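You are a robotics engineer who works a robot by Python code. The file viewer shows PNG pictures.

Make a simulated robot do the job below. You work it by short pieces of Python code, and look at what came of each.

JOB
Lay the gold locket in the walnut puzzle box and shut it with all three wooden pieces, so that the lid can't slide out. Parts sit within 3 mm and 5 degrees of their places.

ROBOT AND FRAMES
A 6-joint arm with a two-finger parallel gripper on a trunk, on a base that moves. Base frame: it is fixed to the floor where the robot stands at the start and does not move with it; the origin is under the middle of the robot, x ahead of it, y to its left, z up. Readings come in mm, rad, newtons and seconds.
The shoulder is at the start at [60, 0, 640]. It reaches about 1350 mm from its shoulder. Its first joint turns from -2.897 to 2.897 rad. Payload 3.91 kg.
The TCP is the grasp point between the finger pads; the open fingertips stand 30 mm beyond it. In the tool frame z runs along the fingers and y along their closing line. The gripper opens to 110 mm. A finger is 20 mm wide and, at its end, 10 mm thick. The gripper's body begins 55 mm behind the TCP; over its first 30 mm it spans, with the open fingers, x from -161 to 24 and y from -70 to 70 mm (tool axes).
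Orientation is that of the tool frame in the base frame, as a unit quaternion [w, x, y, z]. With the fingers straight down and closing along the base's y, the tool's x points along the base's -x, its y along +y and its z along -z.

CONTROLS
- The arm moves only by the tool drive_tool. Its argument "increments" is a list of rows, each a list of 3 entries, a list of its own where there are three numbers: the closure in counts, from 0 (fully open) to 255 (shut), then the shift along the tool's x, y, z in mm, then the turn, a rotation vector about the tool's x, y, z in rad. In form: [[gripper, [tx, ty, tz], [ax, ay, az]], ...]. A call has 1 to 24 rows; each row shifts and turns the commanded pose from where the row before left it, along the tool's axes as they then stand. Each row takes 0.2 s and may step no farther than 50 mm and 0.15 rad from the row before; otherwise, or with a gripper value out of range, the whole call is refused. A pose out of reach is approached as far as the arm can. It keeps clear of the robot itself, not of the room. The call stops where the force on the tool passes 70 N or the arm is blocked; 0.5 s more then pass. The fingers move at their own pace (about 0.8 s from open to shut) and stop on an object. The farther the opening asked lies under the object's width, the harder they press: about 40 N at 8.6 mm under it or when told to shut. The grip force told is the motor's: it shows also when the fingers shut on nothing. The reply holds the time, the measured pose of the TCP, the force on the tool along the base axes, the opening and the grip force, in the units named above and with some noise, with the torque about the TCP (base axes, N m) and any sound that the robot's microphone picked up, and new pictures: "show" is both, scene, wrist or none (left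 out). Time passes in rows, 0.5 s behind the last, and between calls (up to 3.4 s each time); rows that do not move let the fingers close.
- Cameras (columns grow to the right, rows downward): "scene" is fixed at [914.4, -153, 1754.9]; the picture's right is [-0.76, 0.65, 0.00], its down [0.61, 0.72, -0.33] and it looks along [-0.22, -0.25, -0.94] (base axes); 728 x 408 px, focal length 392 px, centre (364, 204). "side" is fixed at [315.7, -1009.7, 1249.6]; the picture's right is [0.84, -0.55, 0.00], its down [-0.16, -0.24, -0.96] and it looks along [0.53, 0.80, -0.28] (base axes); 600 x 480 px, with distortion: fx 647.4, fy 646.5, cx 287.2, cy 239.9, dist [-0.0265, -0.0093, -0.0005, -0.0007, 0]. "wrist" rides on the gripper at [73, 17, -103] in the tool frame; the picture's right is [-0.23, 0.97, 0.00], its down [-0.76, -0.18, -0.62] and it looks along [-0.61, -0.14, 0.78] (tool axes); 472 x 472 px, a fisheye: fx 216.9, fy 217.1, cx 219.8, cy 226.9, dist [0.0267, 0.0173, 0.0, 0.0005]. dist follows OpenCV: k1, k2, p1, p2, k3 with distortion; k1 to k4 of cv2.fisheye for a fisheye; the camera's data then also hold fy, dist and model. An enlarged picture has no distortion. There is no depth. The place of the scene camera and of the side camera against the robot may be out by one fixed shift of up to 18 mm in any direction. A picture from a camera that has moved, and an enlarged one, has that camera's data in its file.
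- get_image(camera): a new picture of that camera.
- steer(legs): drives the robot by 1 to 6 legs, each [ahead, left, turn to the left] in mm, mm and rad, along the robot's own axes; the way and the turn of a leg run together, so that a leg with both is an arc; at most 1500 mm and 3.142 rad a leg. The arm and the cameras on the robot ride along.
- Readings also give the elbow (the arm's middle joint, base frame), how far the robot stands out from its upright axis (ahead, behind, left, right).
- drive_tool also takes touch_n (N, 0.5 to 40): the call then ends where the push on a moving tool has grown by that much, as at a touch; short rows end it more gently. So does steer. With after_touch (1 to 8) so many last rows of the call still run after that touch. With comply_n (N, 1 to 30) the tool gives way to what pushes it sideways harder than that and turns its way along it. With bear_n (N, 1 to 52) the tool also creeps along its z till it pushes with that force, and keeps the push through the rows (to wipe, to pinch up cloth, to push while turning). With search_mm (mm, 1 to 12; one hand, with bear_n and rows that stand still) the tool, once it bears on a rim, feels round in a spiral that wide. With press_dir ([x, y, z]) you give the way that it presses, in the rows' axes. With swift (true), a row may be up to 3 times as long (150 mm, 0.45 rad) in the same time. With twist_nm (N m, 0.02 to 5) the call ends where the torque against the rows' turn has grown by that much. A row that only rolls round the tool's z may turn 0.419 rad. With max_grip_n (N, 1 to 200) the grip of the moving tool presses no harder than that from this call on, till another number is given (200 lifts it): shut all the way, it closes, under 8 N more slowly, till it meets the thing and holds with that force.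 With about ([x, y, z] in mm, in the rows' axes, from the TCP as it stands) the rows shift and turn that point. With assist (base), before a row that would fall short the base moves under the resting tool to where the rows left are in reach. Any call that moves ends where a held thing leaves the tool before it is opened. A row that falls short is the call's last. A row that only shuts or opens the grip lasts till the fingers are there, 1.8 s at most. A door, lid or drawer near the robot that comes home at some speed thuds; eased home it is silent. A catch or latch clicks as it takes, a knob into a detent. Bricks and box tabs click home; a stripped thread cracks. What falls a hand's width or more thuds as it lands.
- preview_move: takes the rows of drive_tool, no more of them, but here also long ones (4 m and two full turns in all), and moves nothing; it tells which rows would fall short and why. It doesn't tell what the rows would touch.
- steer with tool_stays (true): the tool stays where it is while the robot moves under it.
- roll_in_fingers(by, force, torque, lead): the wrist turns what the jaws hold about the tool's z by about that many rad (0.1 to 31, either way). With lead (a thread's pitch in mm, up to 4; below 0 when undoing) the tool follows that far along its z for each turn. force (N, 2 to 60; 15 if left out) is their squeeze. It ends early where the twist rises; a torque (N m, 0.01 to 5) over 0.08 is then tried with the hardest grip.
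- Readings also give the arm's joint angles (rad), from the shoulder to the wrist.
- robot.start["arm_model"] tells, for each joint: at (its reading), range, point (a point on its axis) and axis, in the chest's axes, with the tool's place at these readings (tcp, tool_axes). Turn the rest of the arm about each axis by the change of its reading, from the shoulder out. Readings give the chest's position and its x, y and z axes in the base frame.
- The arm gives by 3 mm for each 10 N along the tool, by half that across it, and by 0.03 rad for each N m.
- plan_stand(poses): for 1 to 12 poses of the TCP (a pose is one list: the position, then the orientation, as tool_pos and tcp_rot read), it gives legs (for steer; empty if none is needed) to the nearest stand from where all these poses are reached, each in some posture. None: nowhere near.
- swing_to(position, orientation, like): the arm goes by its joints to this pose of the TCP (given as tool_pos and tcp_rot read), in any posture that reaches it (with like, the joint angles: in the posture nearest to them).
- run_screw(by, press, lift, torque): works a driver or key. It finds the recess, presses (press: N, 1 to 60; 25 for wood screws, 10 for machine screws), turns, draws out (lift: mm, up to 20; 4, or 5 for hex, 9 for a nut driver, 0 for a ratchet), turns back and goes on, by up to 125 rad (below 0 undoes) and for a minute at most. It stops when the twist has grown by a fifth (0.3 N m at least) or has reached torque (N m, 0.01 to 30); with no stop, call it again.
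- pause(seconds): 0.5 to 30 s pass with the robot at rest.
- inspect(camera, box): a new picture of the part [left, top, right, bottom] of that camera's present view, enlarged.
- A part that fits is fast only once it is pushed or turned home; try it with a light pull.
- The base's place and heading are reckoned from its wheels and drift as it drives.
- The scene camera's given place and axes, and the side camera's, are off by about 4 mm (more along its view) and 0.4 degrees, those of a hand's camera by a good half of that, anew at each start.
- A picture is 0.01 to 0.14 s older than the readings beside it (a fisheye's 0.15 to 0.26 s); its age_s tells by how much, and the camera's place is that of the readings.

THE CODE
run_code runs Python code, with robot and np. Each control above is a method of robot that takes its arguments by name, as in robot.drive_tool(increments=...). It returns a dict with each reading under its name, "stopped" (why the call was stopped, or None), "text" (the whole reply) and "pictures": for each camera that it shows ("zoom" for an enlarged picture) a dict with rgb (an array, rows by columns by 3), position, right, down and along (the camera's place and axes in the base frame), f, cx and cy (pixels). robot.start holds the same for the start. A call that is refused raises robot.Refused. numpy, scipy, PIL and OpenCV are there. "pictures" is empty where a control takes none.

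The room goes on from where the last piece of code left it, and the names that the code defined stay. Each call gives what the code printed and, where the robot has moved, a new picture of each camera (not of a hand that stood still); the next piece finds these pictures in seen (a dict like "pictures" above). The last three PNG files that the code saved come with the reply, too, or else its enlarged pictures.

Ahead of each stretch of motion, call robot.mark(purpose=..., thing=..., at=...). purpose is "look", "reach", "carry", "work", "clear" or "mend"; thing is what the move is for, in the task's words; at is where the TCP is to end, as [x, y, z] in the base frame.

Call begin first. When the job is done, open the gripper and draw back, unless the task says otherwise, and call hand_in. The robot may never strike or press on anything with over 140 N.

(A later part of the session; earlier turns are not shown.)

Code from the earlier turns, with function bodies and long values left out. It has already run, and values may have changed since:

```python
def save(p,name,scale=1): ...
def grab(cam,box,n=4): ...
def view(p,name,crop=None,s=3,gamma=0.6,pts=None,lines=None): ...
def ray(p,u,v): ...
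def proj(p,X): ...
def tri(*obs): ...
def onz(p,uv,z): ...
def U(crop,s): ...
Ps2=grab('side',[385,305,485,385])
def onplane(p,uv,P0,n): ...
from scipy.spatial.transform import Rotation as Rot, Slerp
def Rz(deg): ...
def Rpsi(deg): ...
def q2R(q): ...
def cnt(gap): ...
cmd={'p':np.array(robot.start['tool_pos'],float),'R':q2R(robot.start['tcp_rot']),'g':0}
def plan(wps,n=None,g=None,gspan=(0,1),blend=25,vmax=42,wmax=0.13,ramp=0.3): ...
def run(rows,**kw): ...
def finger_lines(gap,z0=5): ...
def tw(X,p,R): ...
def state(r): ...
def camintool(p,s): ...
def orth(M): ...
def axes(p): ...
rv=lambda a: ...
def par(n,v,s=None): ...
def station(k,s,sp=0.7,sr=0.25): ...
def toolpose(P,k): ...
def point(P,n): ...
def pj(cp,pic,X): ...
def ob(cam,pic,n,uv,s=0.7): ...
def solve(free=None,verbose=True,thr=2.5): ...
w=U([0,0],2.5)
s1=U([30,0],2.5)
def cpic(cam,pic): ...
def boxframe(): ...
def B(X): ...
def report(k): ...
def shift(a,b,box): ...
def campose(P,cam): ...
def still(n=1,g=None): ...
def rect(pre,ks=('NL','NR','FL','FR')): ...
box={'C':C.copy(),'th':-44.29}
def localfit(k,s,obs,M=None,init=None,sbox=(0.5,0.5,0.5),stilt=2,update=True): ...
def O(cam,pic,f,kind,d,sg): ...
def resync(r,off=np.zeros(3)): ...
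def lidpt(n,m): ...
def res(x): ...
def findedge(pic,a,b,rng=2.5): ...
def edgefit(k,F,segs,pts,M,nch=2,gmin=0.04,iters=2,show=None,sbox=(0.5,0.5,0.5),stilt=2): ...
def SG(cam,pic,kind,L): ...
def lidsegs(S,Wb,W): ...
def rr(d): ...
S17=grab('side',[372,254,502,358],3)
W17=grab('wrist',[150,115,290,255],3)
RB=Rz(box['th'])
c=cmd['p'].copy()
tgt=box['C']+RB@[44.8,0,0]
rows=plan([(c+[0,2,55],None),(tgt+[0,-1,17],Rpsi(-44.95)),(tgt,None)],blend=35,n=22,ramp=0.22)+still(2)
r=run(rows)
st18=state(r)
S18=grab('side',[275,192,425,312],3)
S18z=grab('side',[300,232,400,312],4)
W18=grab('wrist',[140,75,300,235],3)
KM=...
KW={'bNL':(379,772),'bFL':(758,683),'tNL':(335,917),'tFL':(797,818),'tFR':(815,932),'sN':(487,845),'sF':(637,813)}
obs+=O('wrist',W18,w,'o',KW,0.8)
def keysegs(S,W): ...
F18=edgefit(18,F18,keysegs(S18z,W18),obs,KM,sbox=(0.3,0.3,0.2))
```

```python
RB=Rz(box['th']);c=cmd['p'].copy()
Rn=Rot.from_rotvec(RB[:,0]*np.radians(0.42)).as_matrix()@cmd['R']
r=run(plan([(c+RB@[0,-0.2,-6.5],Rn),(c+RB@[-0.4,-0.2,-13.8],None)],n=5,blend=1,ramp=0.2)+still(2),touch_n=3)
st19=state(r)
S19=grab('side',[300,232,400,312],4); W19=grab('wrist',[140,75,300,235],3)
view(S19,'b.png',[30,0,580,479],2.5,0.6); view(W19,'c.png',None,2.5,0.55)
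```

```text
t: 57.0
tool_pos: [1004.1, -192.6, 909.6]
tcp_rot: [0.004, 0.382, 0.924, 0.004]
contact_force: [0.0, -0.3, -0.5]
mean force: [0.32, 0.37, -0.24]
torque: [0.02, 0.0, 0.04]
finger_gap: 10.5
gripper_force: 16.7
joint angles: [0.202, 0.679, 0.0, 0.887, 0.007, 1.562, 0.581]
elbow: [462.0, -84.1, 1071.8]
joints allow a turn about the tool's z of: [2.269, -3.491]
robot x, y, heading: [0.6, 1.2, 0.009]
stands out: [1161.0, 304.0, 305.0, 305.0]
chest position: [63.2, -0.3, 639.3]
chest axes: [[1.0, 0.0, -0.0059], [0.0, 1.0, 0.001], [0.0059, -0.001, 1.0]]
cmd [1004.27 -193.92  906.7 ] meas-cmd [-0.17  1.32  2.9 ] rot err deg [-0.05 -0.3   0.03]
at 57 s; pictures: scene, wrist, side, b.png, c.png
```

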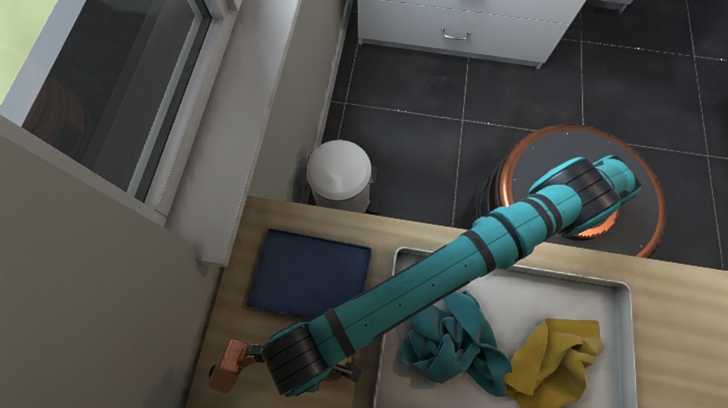

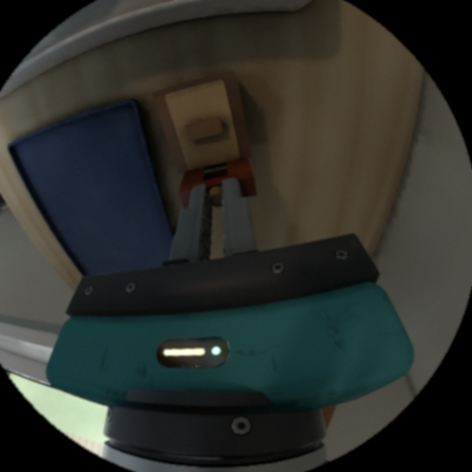

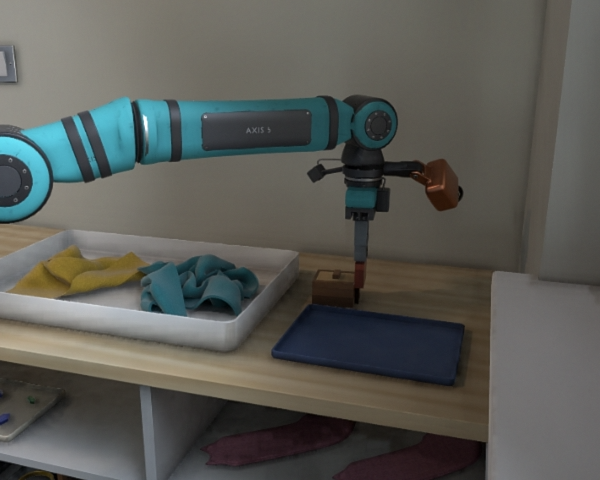

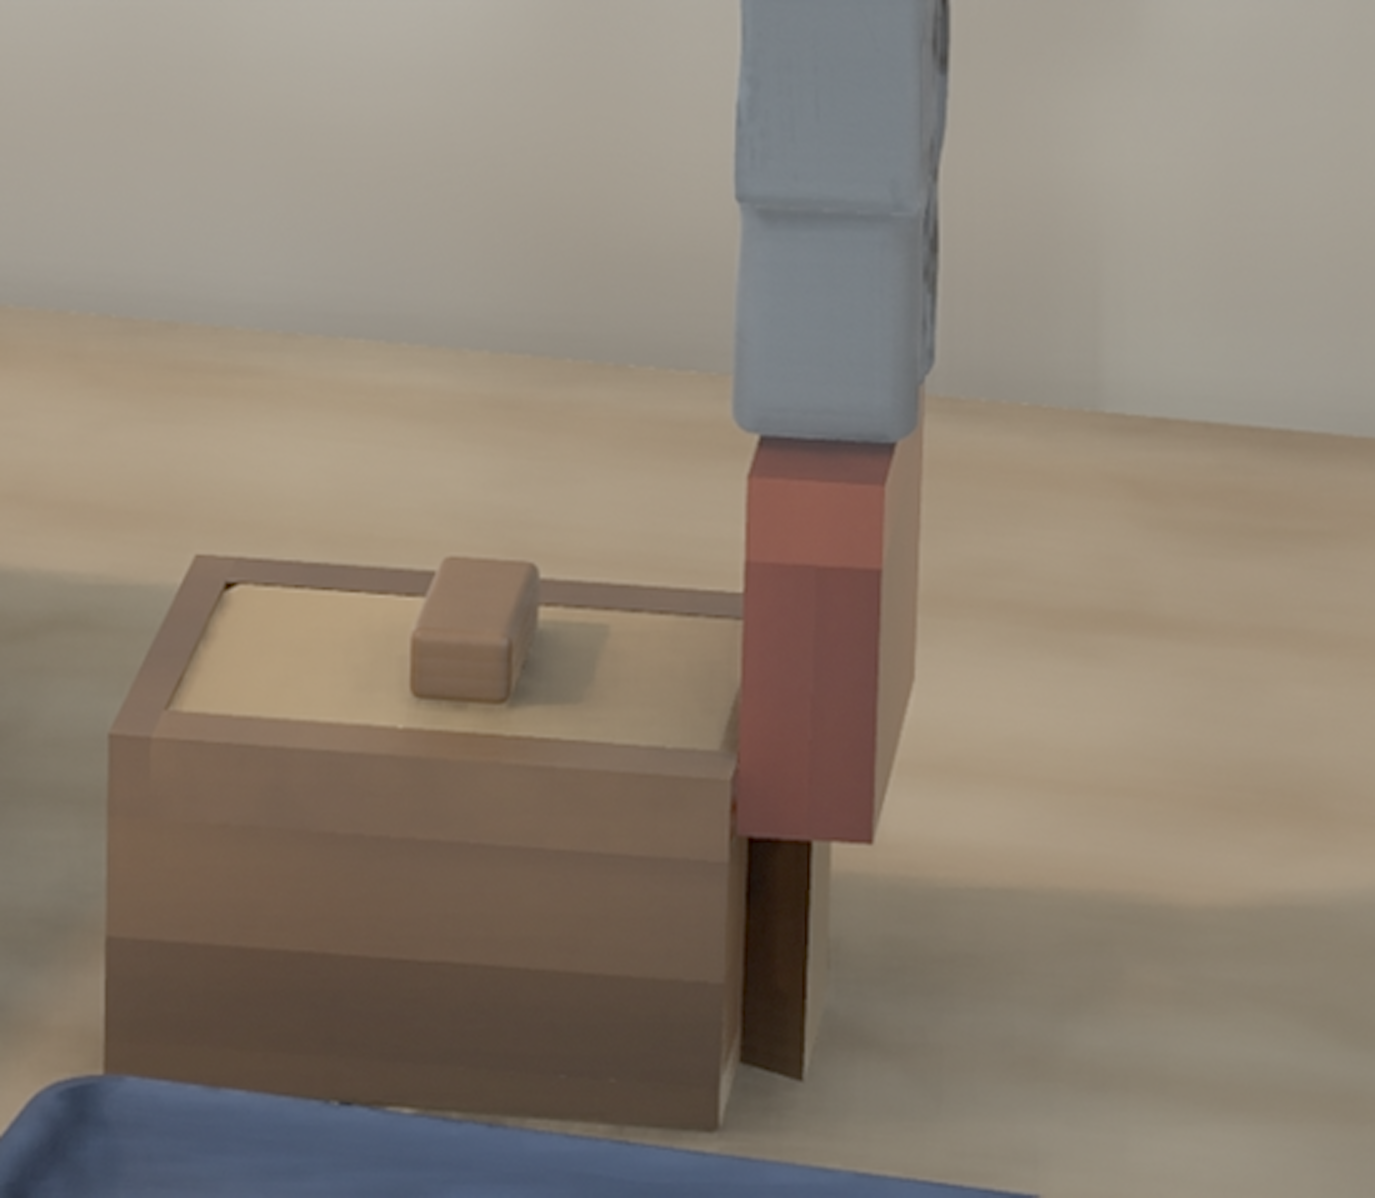

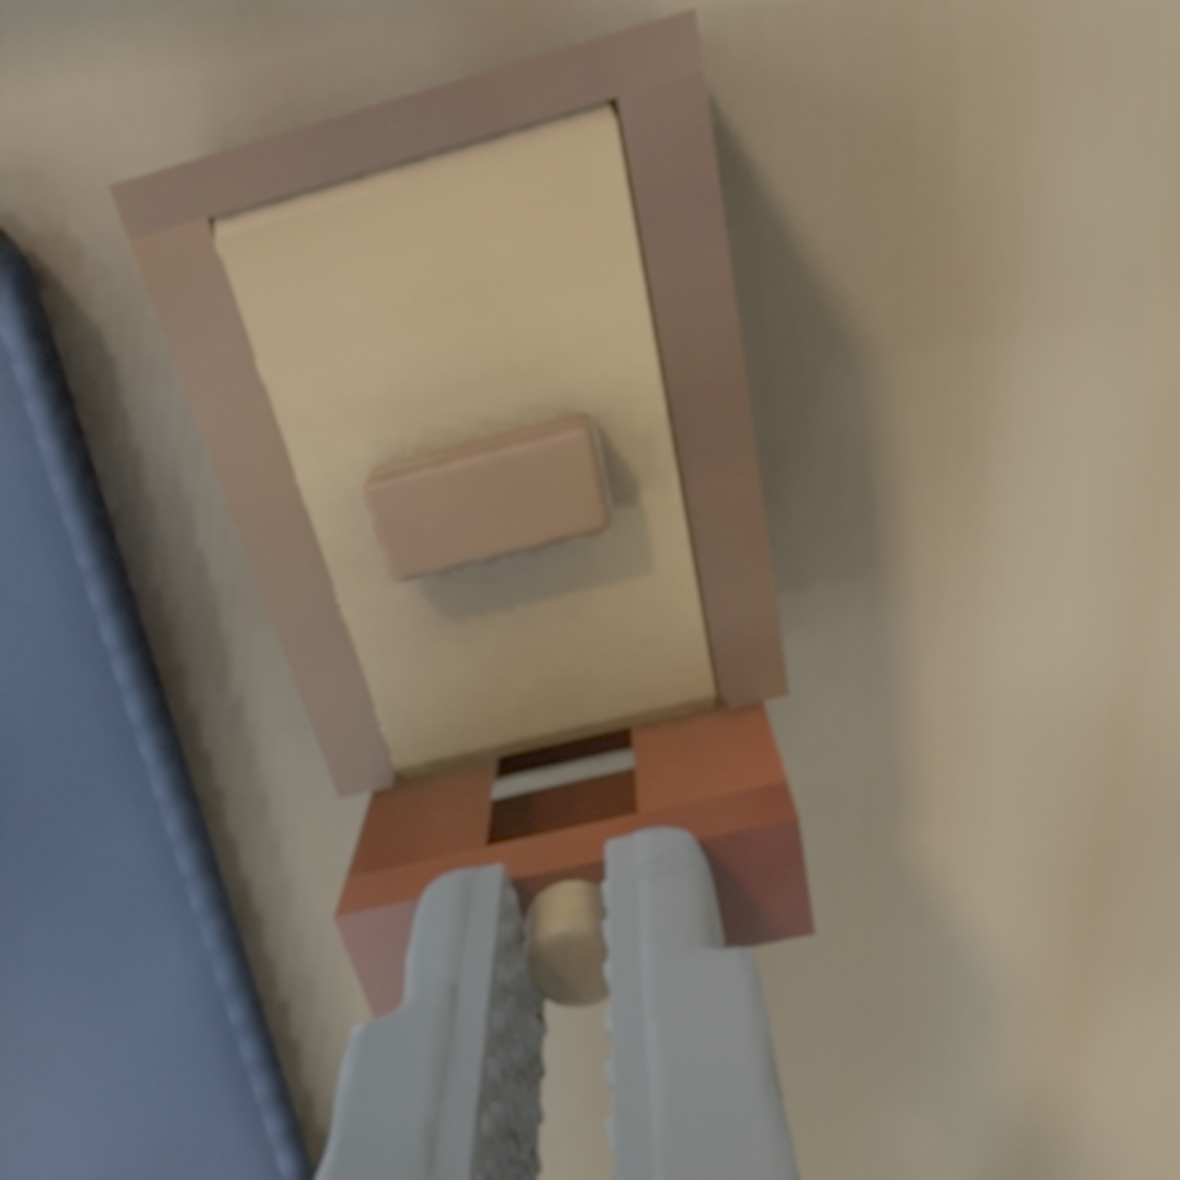

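```python
obs=O('side',S19,s1,'b',{'NL':(109,734),'NR':(729,780),'FL':(195,554),'bNR':(718,1131),'iFL':(224,582)},0.6)
obs+=O('side',S19,s1,'o',{'tNL':(749,476),'tNR':(885,484),'bNL':(739,835),'bNR':(872,844),'mNL':(746,561),'mNR':(882,570),'bFR':(915,680)},0.6)
obs+=O('wrist',W19,w,'b',{'NL':(109,187),'FL':(695,9),'FR':(789,693),'NR':(339,797),'iNL':(209,218),'iFL':(616,98)},0.8)
obs+=O('wrist',W19,w,'o',KW,0.8)
F19=localfit(19,st19,obs,KM,[36.3,0,-8],sbox=(0.3,0.3,0.2))
sg=[s for s in keysegs(S19,W19) if not(s[0]=='wrist' and (s[3] in('bNL','bFL') or s[4] in('qN','qF')))]
sg+=SG('wrist',W19,'o',[('bNL','tNL',0.3,0.95),('bFL','tFL',0.3,0.95),('sN','qN',0.05,0.6),('sF','qF',0.05,0.6)])
F19=edgefit(19,F19,sg,obs,KM,sbox=(0.3,0.3,0.2))
```

```text
cost 7.65280582007526 tool d [-0.2  -0.14 -0.01 -0.19  0.14  0.02] box d [-0.   -0.01  0.02] 
part in box [36.7   0.37 -8.35] [0.12 0.19 0.13] rot [-0.15 -0.27  0.06] [0.16 0.19 0.18]
tip in box [43.66  0.39 35.6 ] true-cmd (box axes) [-1.1   0.57  2.89] part in tool [ 7.18 -0.29 73.92]
  big edge side o bNL bNR 3.9
  big edge wrist o sN qN 3.6
  big edge wrist o sF qF 3.0
edges 49 of 50 cost 27.660449913976592 box [ 973.   -162.14  843.99] -45.006549036241616 
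part in box [36.53  0.37 -8.33] [0.05 0.13 0.1 ] rot [-0.14 -0.28  0.11] [0.17 0.1  0.09]
tip in box [43.68  0.46 35.28] true-cmd [-1.08  0.73  2.57] part in tool [ 7.41 -0.2  73.57]
at 57 s; pictures: none, as the robot has not moved
```

```python
RB=Rz(box['th']);c=cmd['p'].copy()
robot.mark(purpose='work',thing='red wooden key',at=[1003.6,-192.8,874.4])
c19=c.copy()
r=run(plan([(c+RB@[-0.25,-0.35,-1.8],None),(c+RB@[-0.15,-0.35,-36.6],None)],n=12,blend=0.5,ramp=0.3)+still(2),touch_n=5)
print(r['stopped'])
st20=state(r)
S20=grab('side',[300,232,400,312],4); W20=grab('wrist',[125,65,305,245],3)
view(S20,'b.png',[30,0,580,479],2.5,0.6); view(W20,'c.png',None,2.5,0.55)
```

```text
t: 60.0
tool_pos: [1004.3, -193.7, 874.7]
tcp_rot: [0.004, 0.382, 0.924, 0.004]
contact_force: [1.6, -0.8, 3.4]
mean force: [1.55, -0.56, 3.78]
torque: [-0.03, -0.04, 0.0]
finger_gap: 10.5
gripper_force: 17.1
joint angles: [0.202, 0.674, 0.0, 0.962, 0.005, 1.492, 0.581]
elbow: [458.7, -83.9, 1075.9]
joints allow a turn about the tool's z of: [2.269, -3.491]
robot x, y, heading: [0.6, 1.2, 0.009]
stands out: [1160.0, 304.0, 305.0, 305.0]
chest position: [63.1, -0.3, 639.3]
chest axes: [[1.0, -0.0001, -0.0057], [0.0001, 1.0, 0.001], [0.0057, -0.001, 1.0]]
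cmd [1003.92 -194.06  870.1 ] meas-cmd [0.38 0.36 4.6 ] rot err deg [-0.05 -0.3   0.03]
None
at 60 s; pictures: scene, wrist, side, b.png, c.png
```

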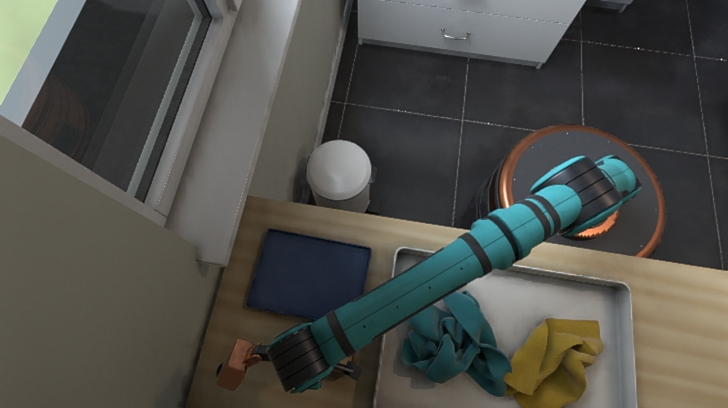

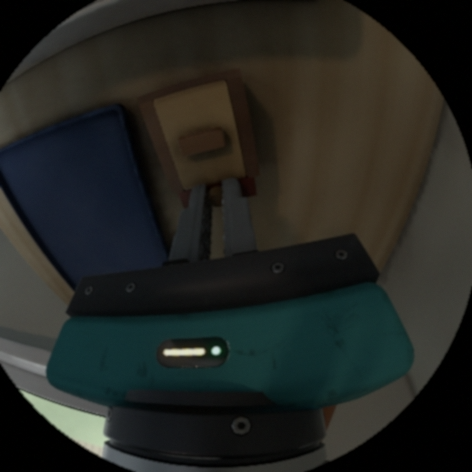

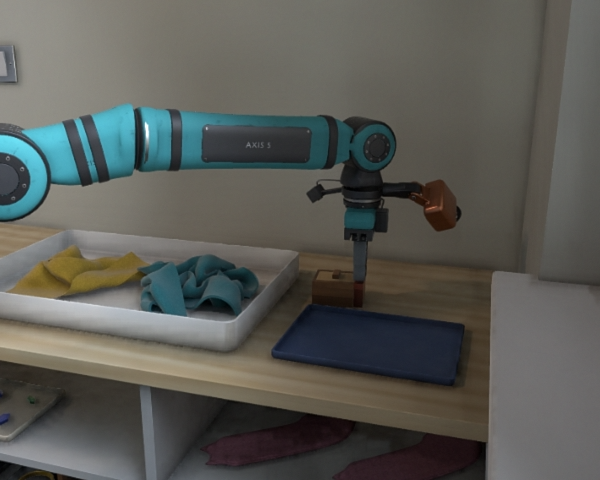

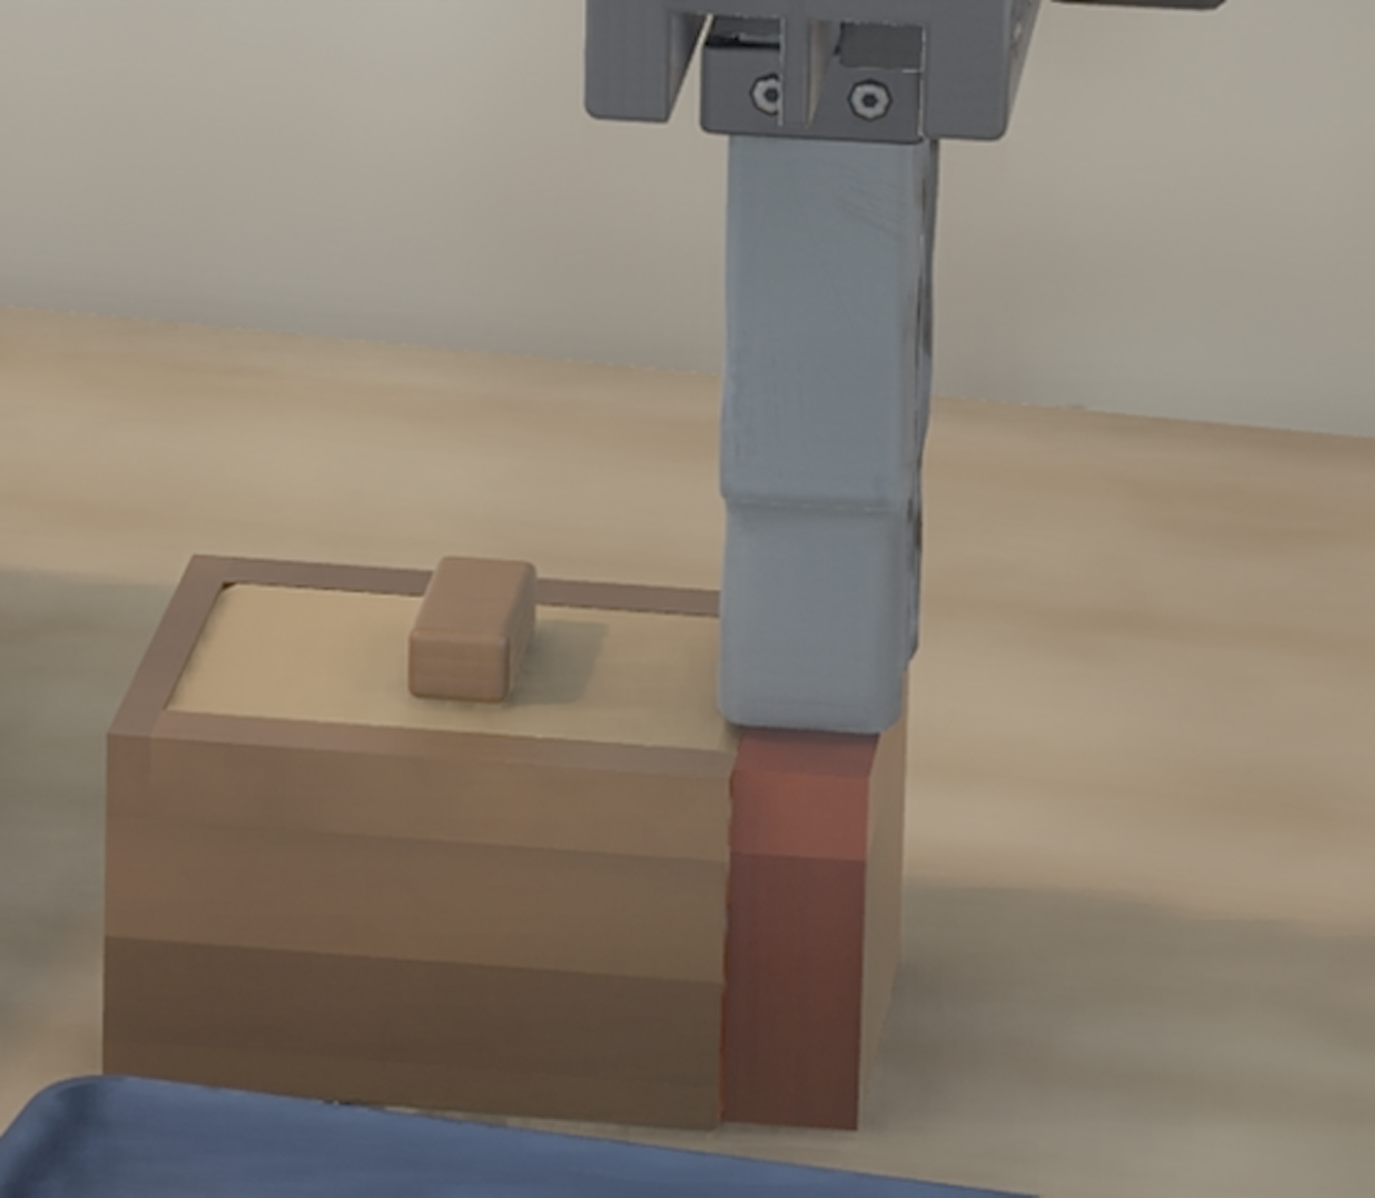

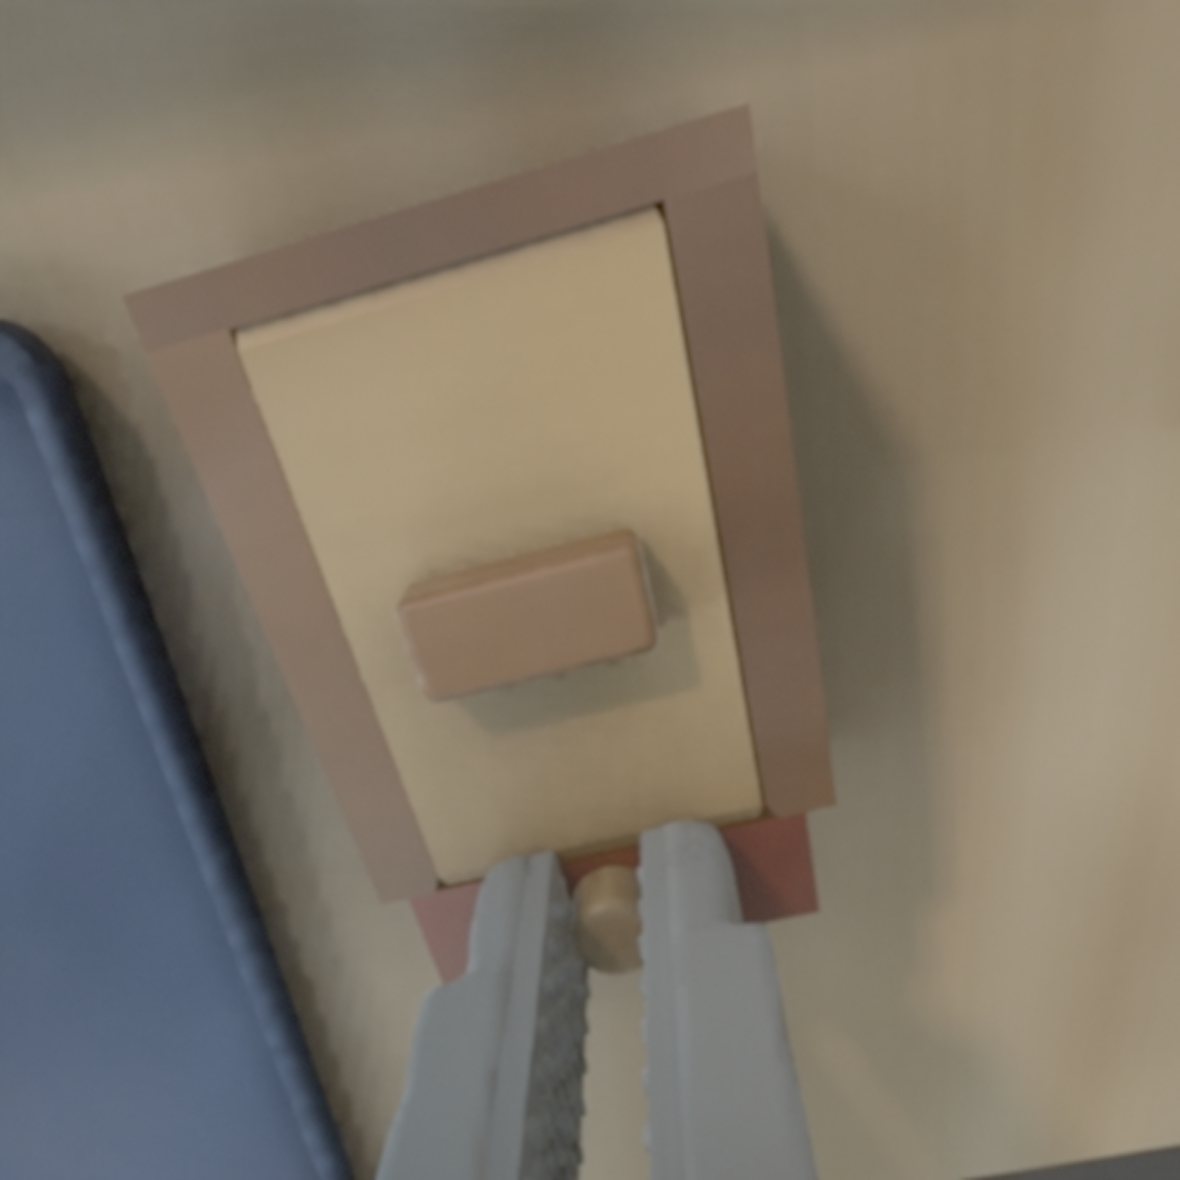

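```python
c=cmd['p'].copy();fin=np.array([880,-290,1010.])
robot.mark(purpose='clear',thing='red wooden key',at=fin.tolist())
g=cnt(40)
rows=[[g,[0,0,-1.2],[0,0,0]]]+still(1,g)
r=run(rows)
c=cmd['p'].copy()
r=run(plan([(c+[0,0,60],None),(fin,None)],g=cnt(80),gspan=(0.2,0.6),blend=30,n=10))
Sf=grab('side',[295,250,395,330]);Tf=grab('scene',[290,325,380,390])
view(Sf,'a.png',[80,80,460,370],3.5); view(Tf,'b.png',[200,60,510,320],4)
```

```text
t: 60.5
tool_pos: [1004.5, -193.5, 874.6]
tcp_rot: [0.003, 0.382, 0.924, 0.003]
contact_force: [-0.6, 1.6, 2.4]
torque: [-0.02, 0.08, -0.04]
finger_gap: 40.6
gripper_force: 0.0
joint angles: [0.202, 0.675, 0.0, 0.96, 0.005, 1.494, 0.581]
elbow: [457.4, -80.2, 1073.1]
joints allow a turn about the tool's z of: [2.269, -3.491]
robot x, y, heading: [0.6, 1.2, 0.009]
stands out: [1161.0, 304.0, 305.0, 305.0]
chest position: [63.0, -0.2, 639.3]
chest axes: [[1.0, 0.0001, -0.0057], [-0.0001, 1.0, 0.0009], [0.0057, -0.0009, 1.0]]
cmd [1003.91 -194.07  871.3 ] meas-cmd [0.59 0.57 3.3 ] rot err deg [-0.11 -0.15  0.03]
t: 63.0
tool_pos: [881.2, -288.4, 1012.9]
tcp_rot: [0.002, 0.382, 0.924, 0.005]
contact_force: [0.0, 0.0, -0.5]
torque: [-0.01, 0.02, 0.0]
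finger_gap: 79.4
gripper_force: 0.0
joint angles: [0.34, 0.49, 0.0, 1.014, 0.009, 1.627, 0.445]
elbow: [364.5, -106.2, 1141.2]
joints allow a turn about the tool's z of: [2.443, -3.316]
robot x, y, heading: [0.6, 1.2, 0.009]
stands out: [1038.0, 304.0, 305.0, 399.0]
chest position: [64.0, -1.3, 638.8]
chest axes: [[1.0, 0.0, -0.005], [0.0, 1.0, 0.0014], [0.005, -0.0014, 1.0]]
cmd [ 880. -290. 1010.] meas-cmd [1.2 1.6 2.9] rot err deg [ 0.14 -0.13  0.03]
at 63 s; pictures: scene, wrist, side, a.png, b.png
```

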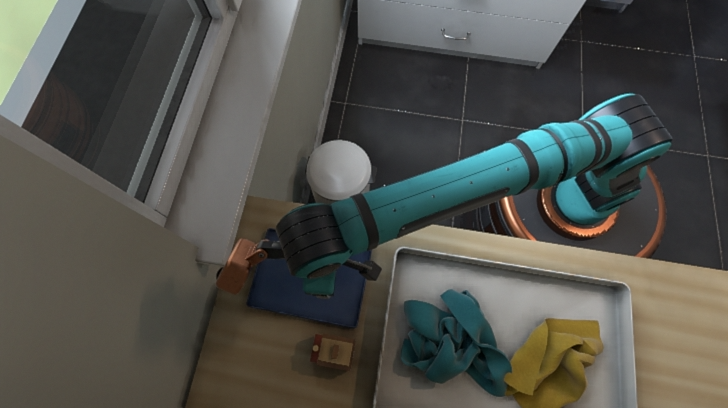

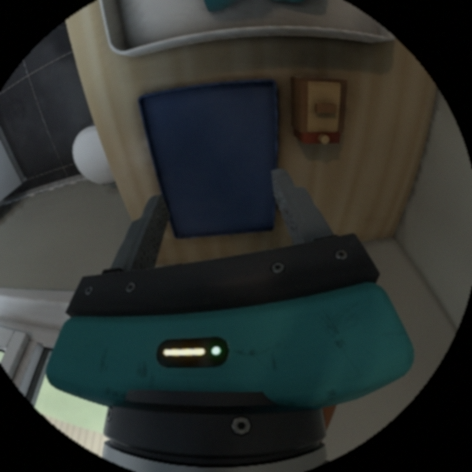

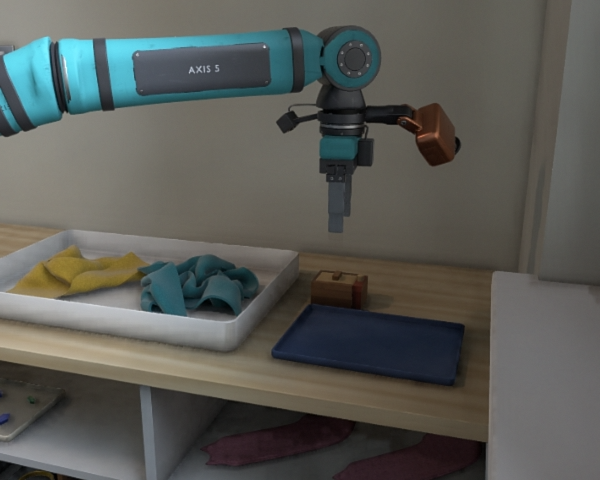

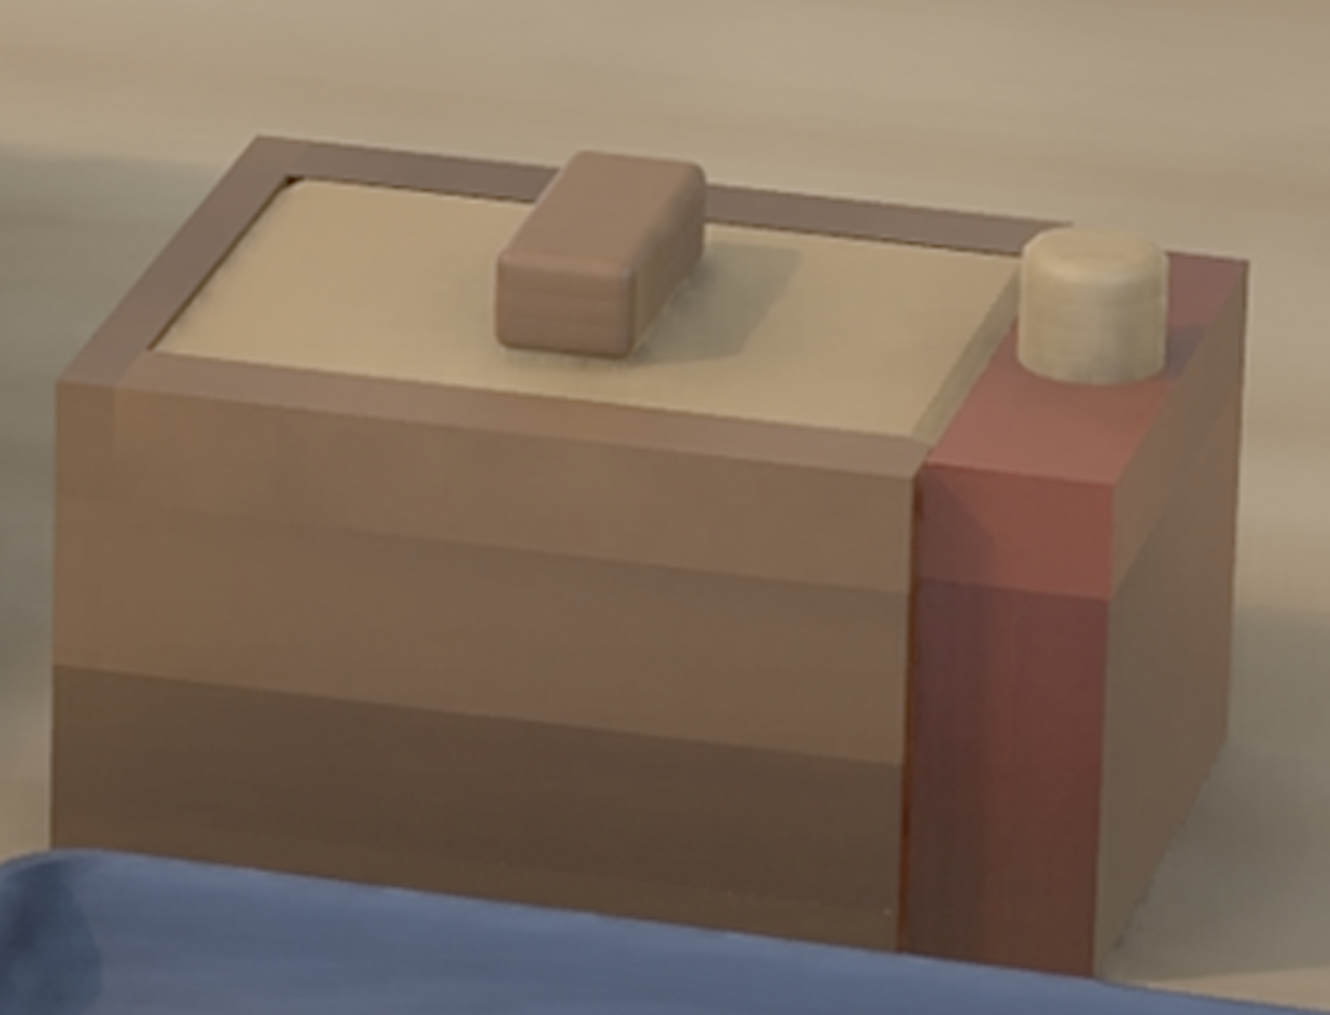

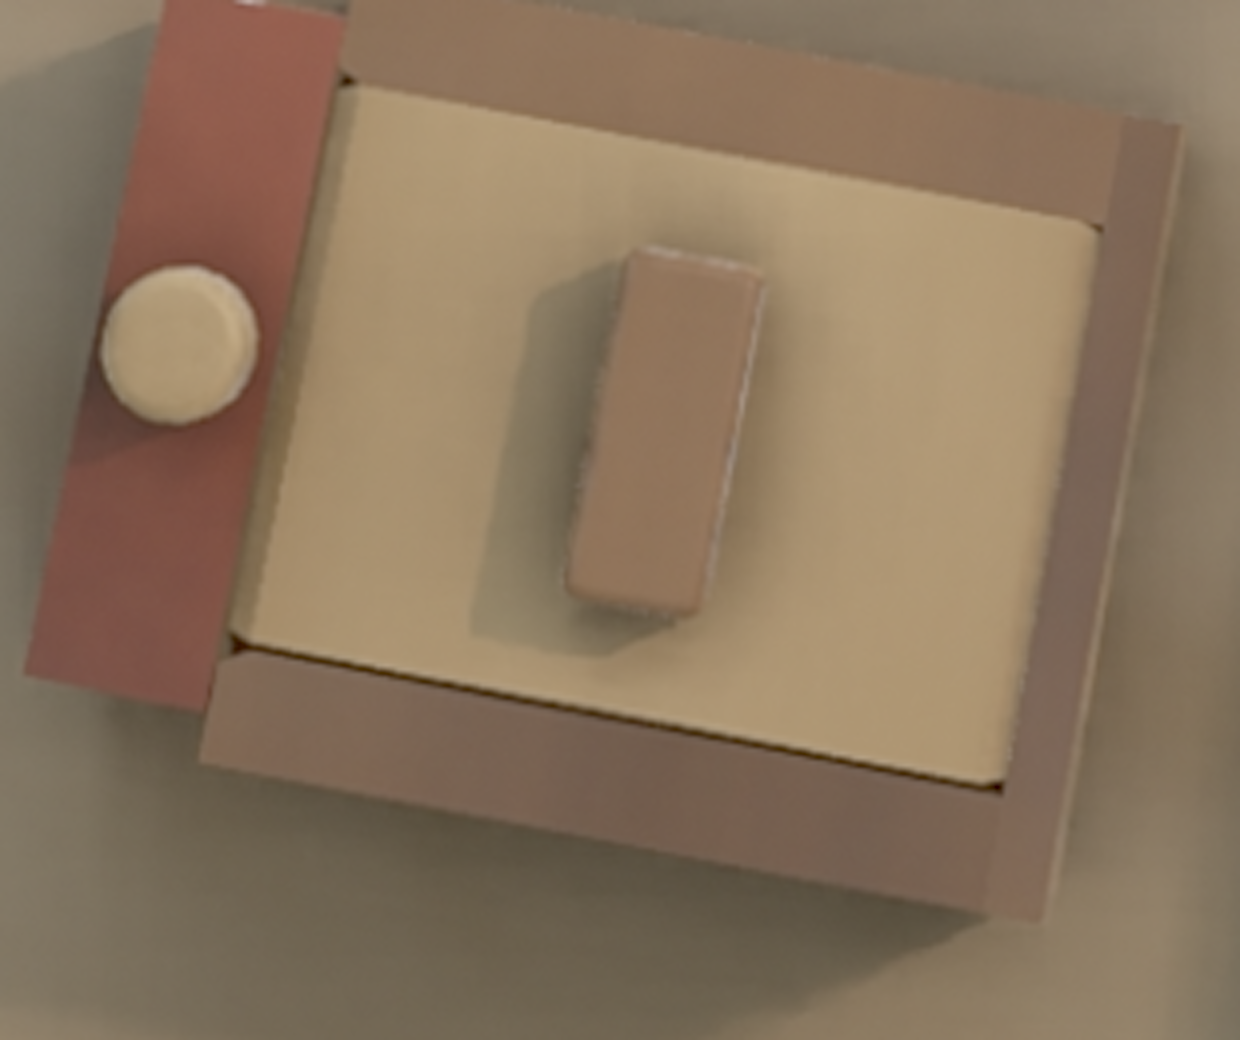

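```python
Tg=grab('scene',[290,318,380,383]);view(Tg,'b.png',[195,70,510,345],4)
uf=U([200,60],4);usf=U([80,80],3.5);qs=cpic('side',Sf);qt=cpic('scene',Tf)
P_={k:tri((qs,usf(*a)),(qt,uf(*b))) for k,(a,b) in {'NL':((57,381),(1181,127)),'FL':((259,134),(1042,921)),'FR':((1076,222),(200,762)),'kFR':((1250,261),(25,673)),'knob':((1095,249),(176,345)),'lFL':((306,181),(980,783))}.items()}
for k,v_ in P_.items(): print(k,v_)
Cf=(P_['NL'][0]+P_['FR'][0])/2;a=P_['FR'][0]-P_['FL'][0];thf=np.degrees(np.arctan2(a[1],a[0]))
print('box moved',np.linalg.norm((Cf-boxframe()[0])[:2]),'turned',thf-boxframe()[1])
for k in('kFR','knob','lFL'): print(k,(P_[k][0]-Cf)@Rz(thf))
print('expected kFR',[36.03+15.6+0.2,28.03,0],'knob',[44.0,0,10],'lFL',[2.5-31.4,22.5,0])
Sn=grab('side',[385,305,485,385]);print('tray shift px',shift(Ps2,Sn,[430,80,520,220]))
```

```text
NL (array([ 921.97, -159.88,  843.89]), [0.02, 0.02])
FL (array([ 971.71, -120.  ,  844.11]), [0.09, 0.09])
FR (array([1017.06, -175.91,  843.92]), [0.16, 0.16])
kFR (array([1023.77, -190.98,  843.64]), [0.08, 0.08])
knob (array([ 996.99, -202.31,  853.48]), [0.12, 0.12])
lFL (array([ 968.57, -131.44,  843.82]), [0.09, 0.09])
box moved 7.802985159048872 turned -6.6701604941172405
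kFR [52.1  27.6  -0.26]
knob [44.03 -0.35  9.57]
lFL [-28.91  22.23  -0.09]
expected kFR [51.830000000000005, 28.03, 0] knob [44.0, 0, 10] lFL [-28.9, 22.5, 0]
tray shift px [-0.09 -0.17]
at 63 s; pictures: b.png
```

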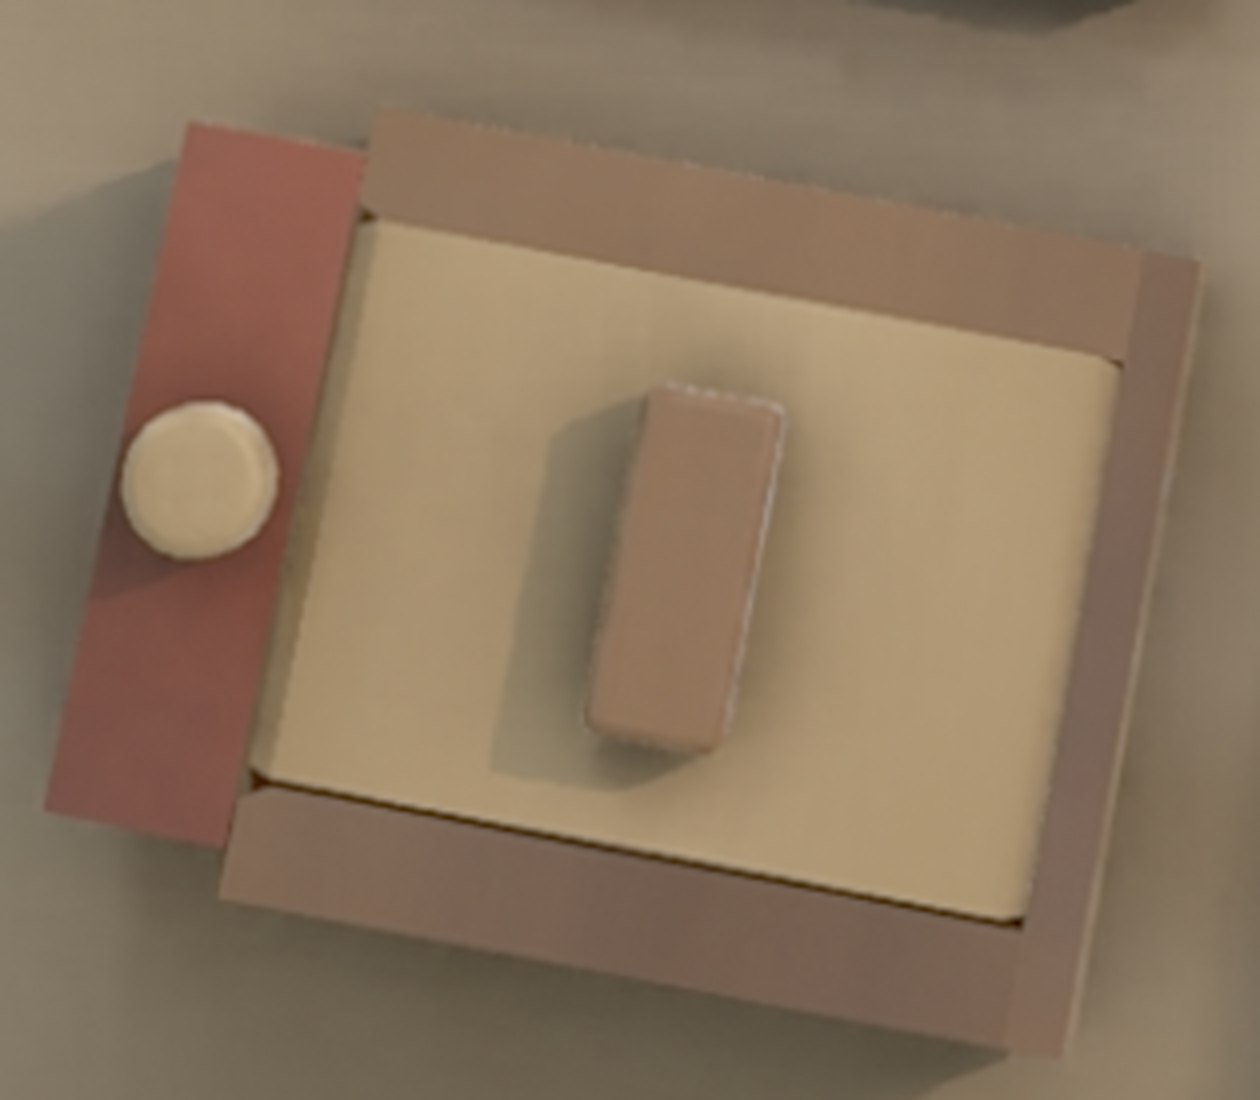

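Request:
hand_in()

```text
Handed in.
```

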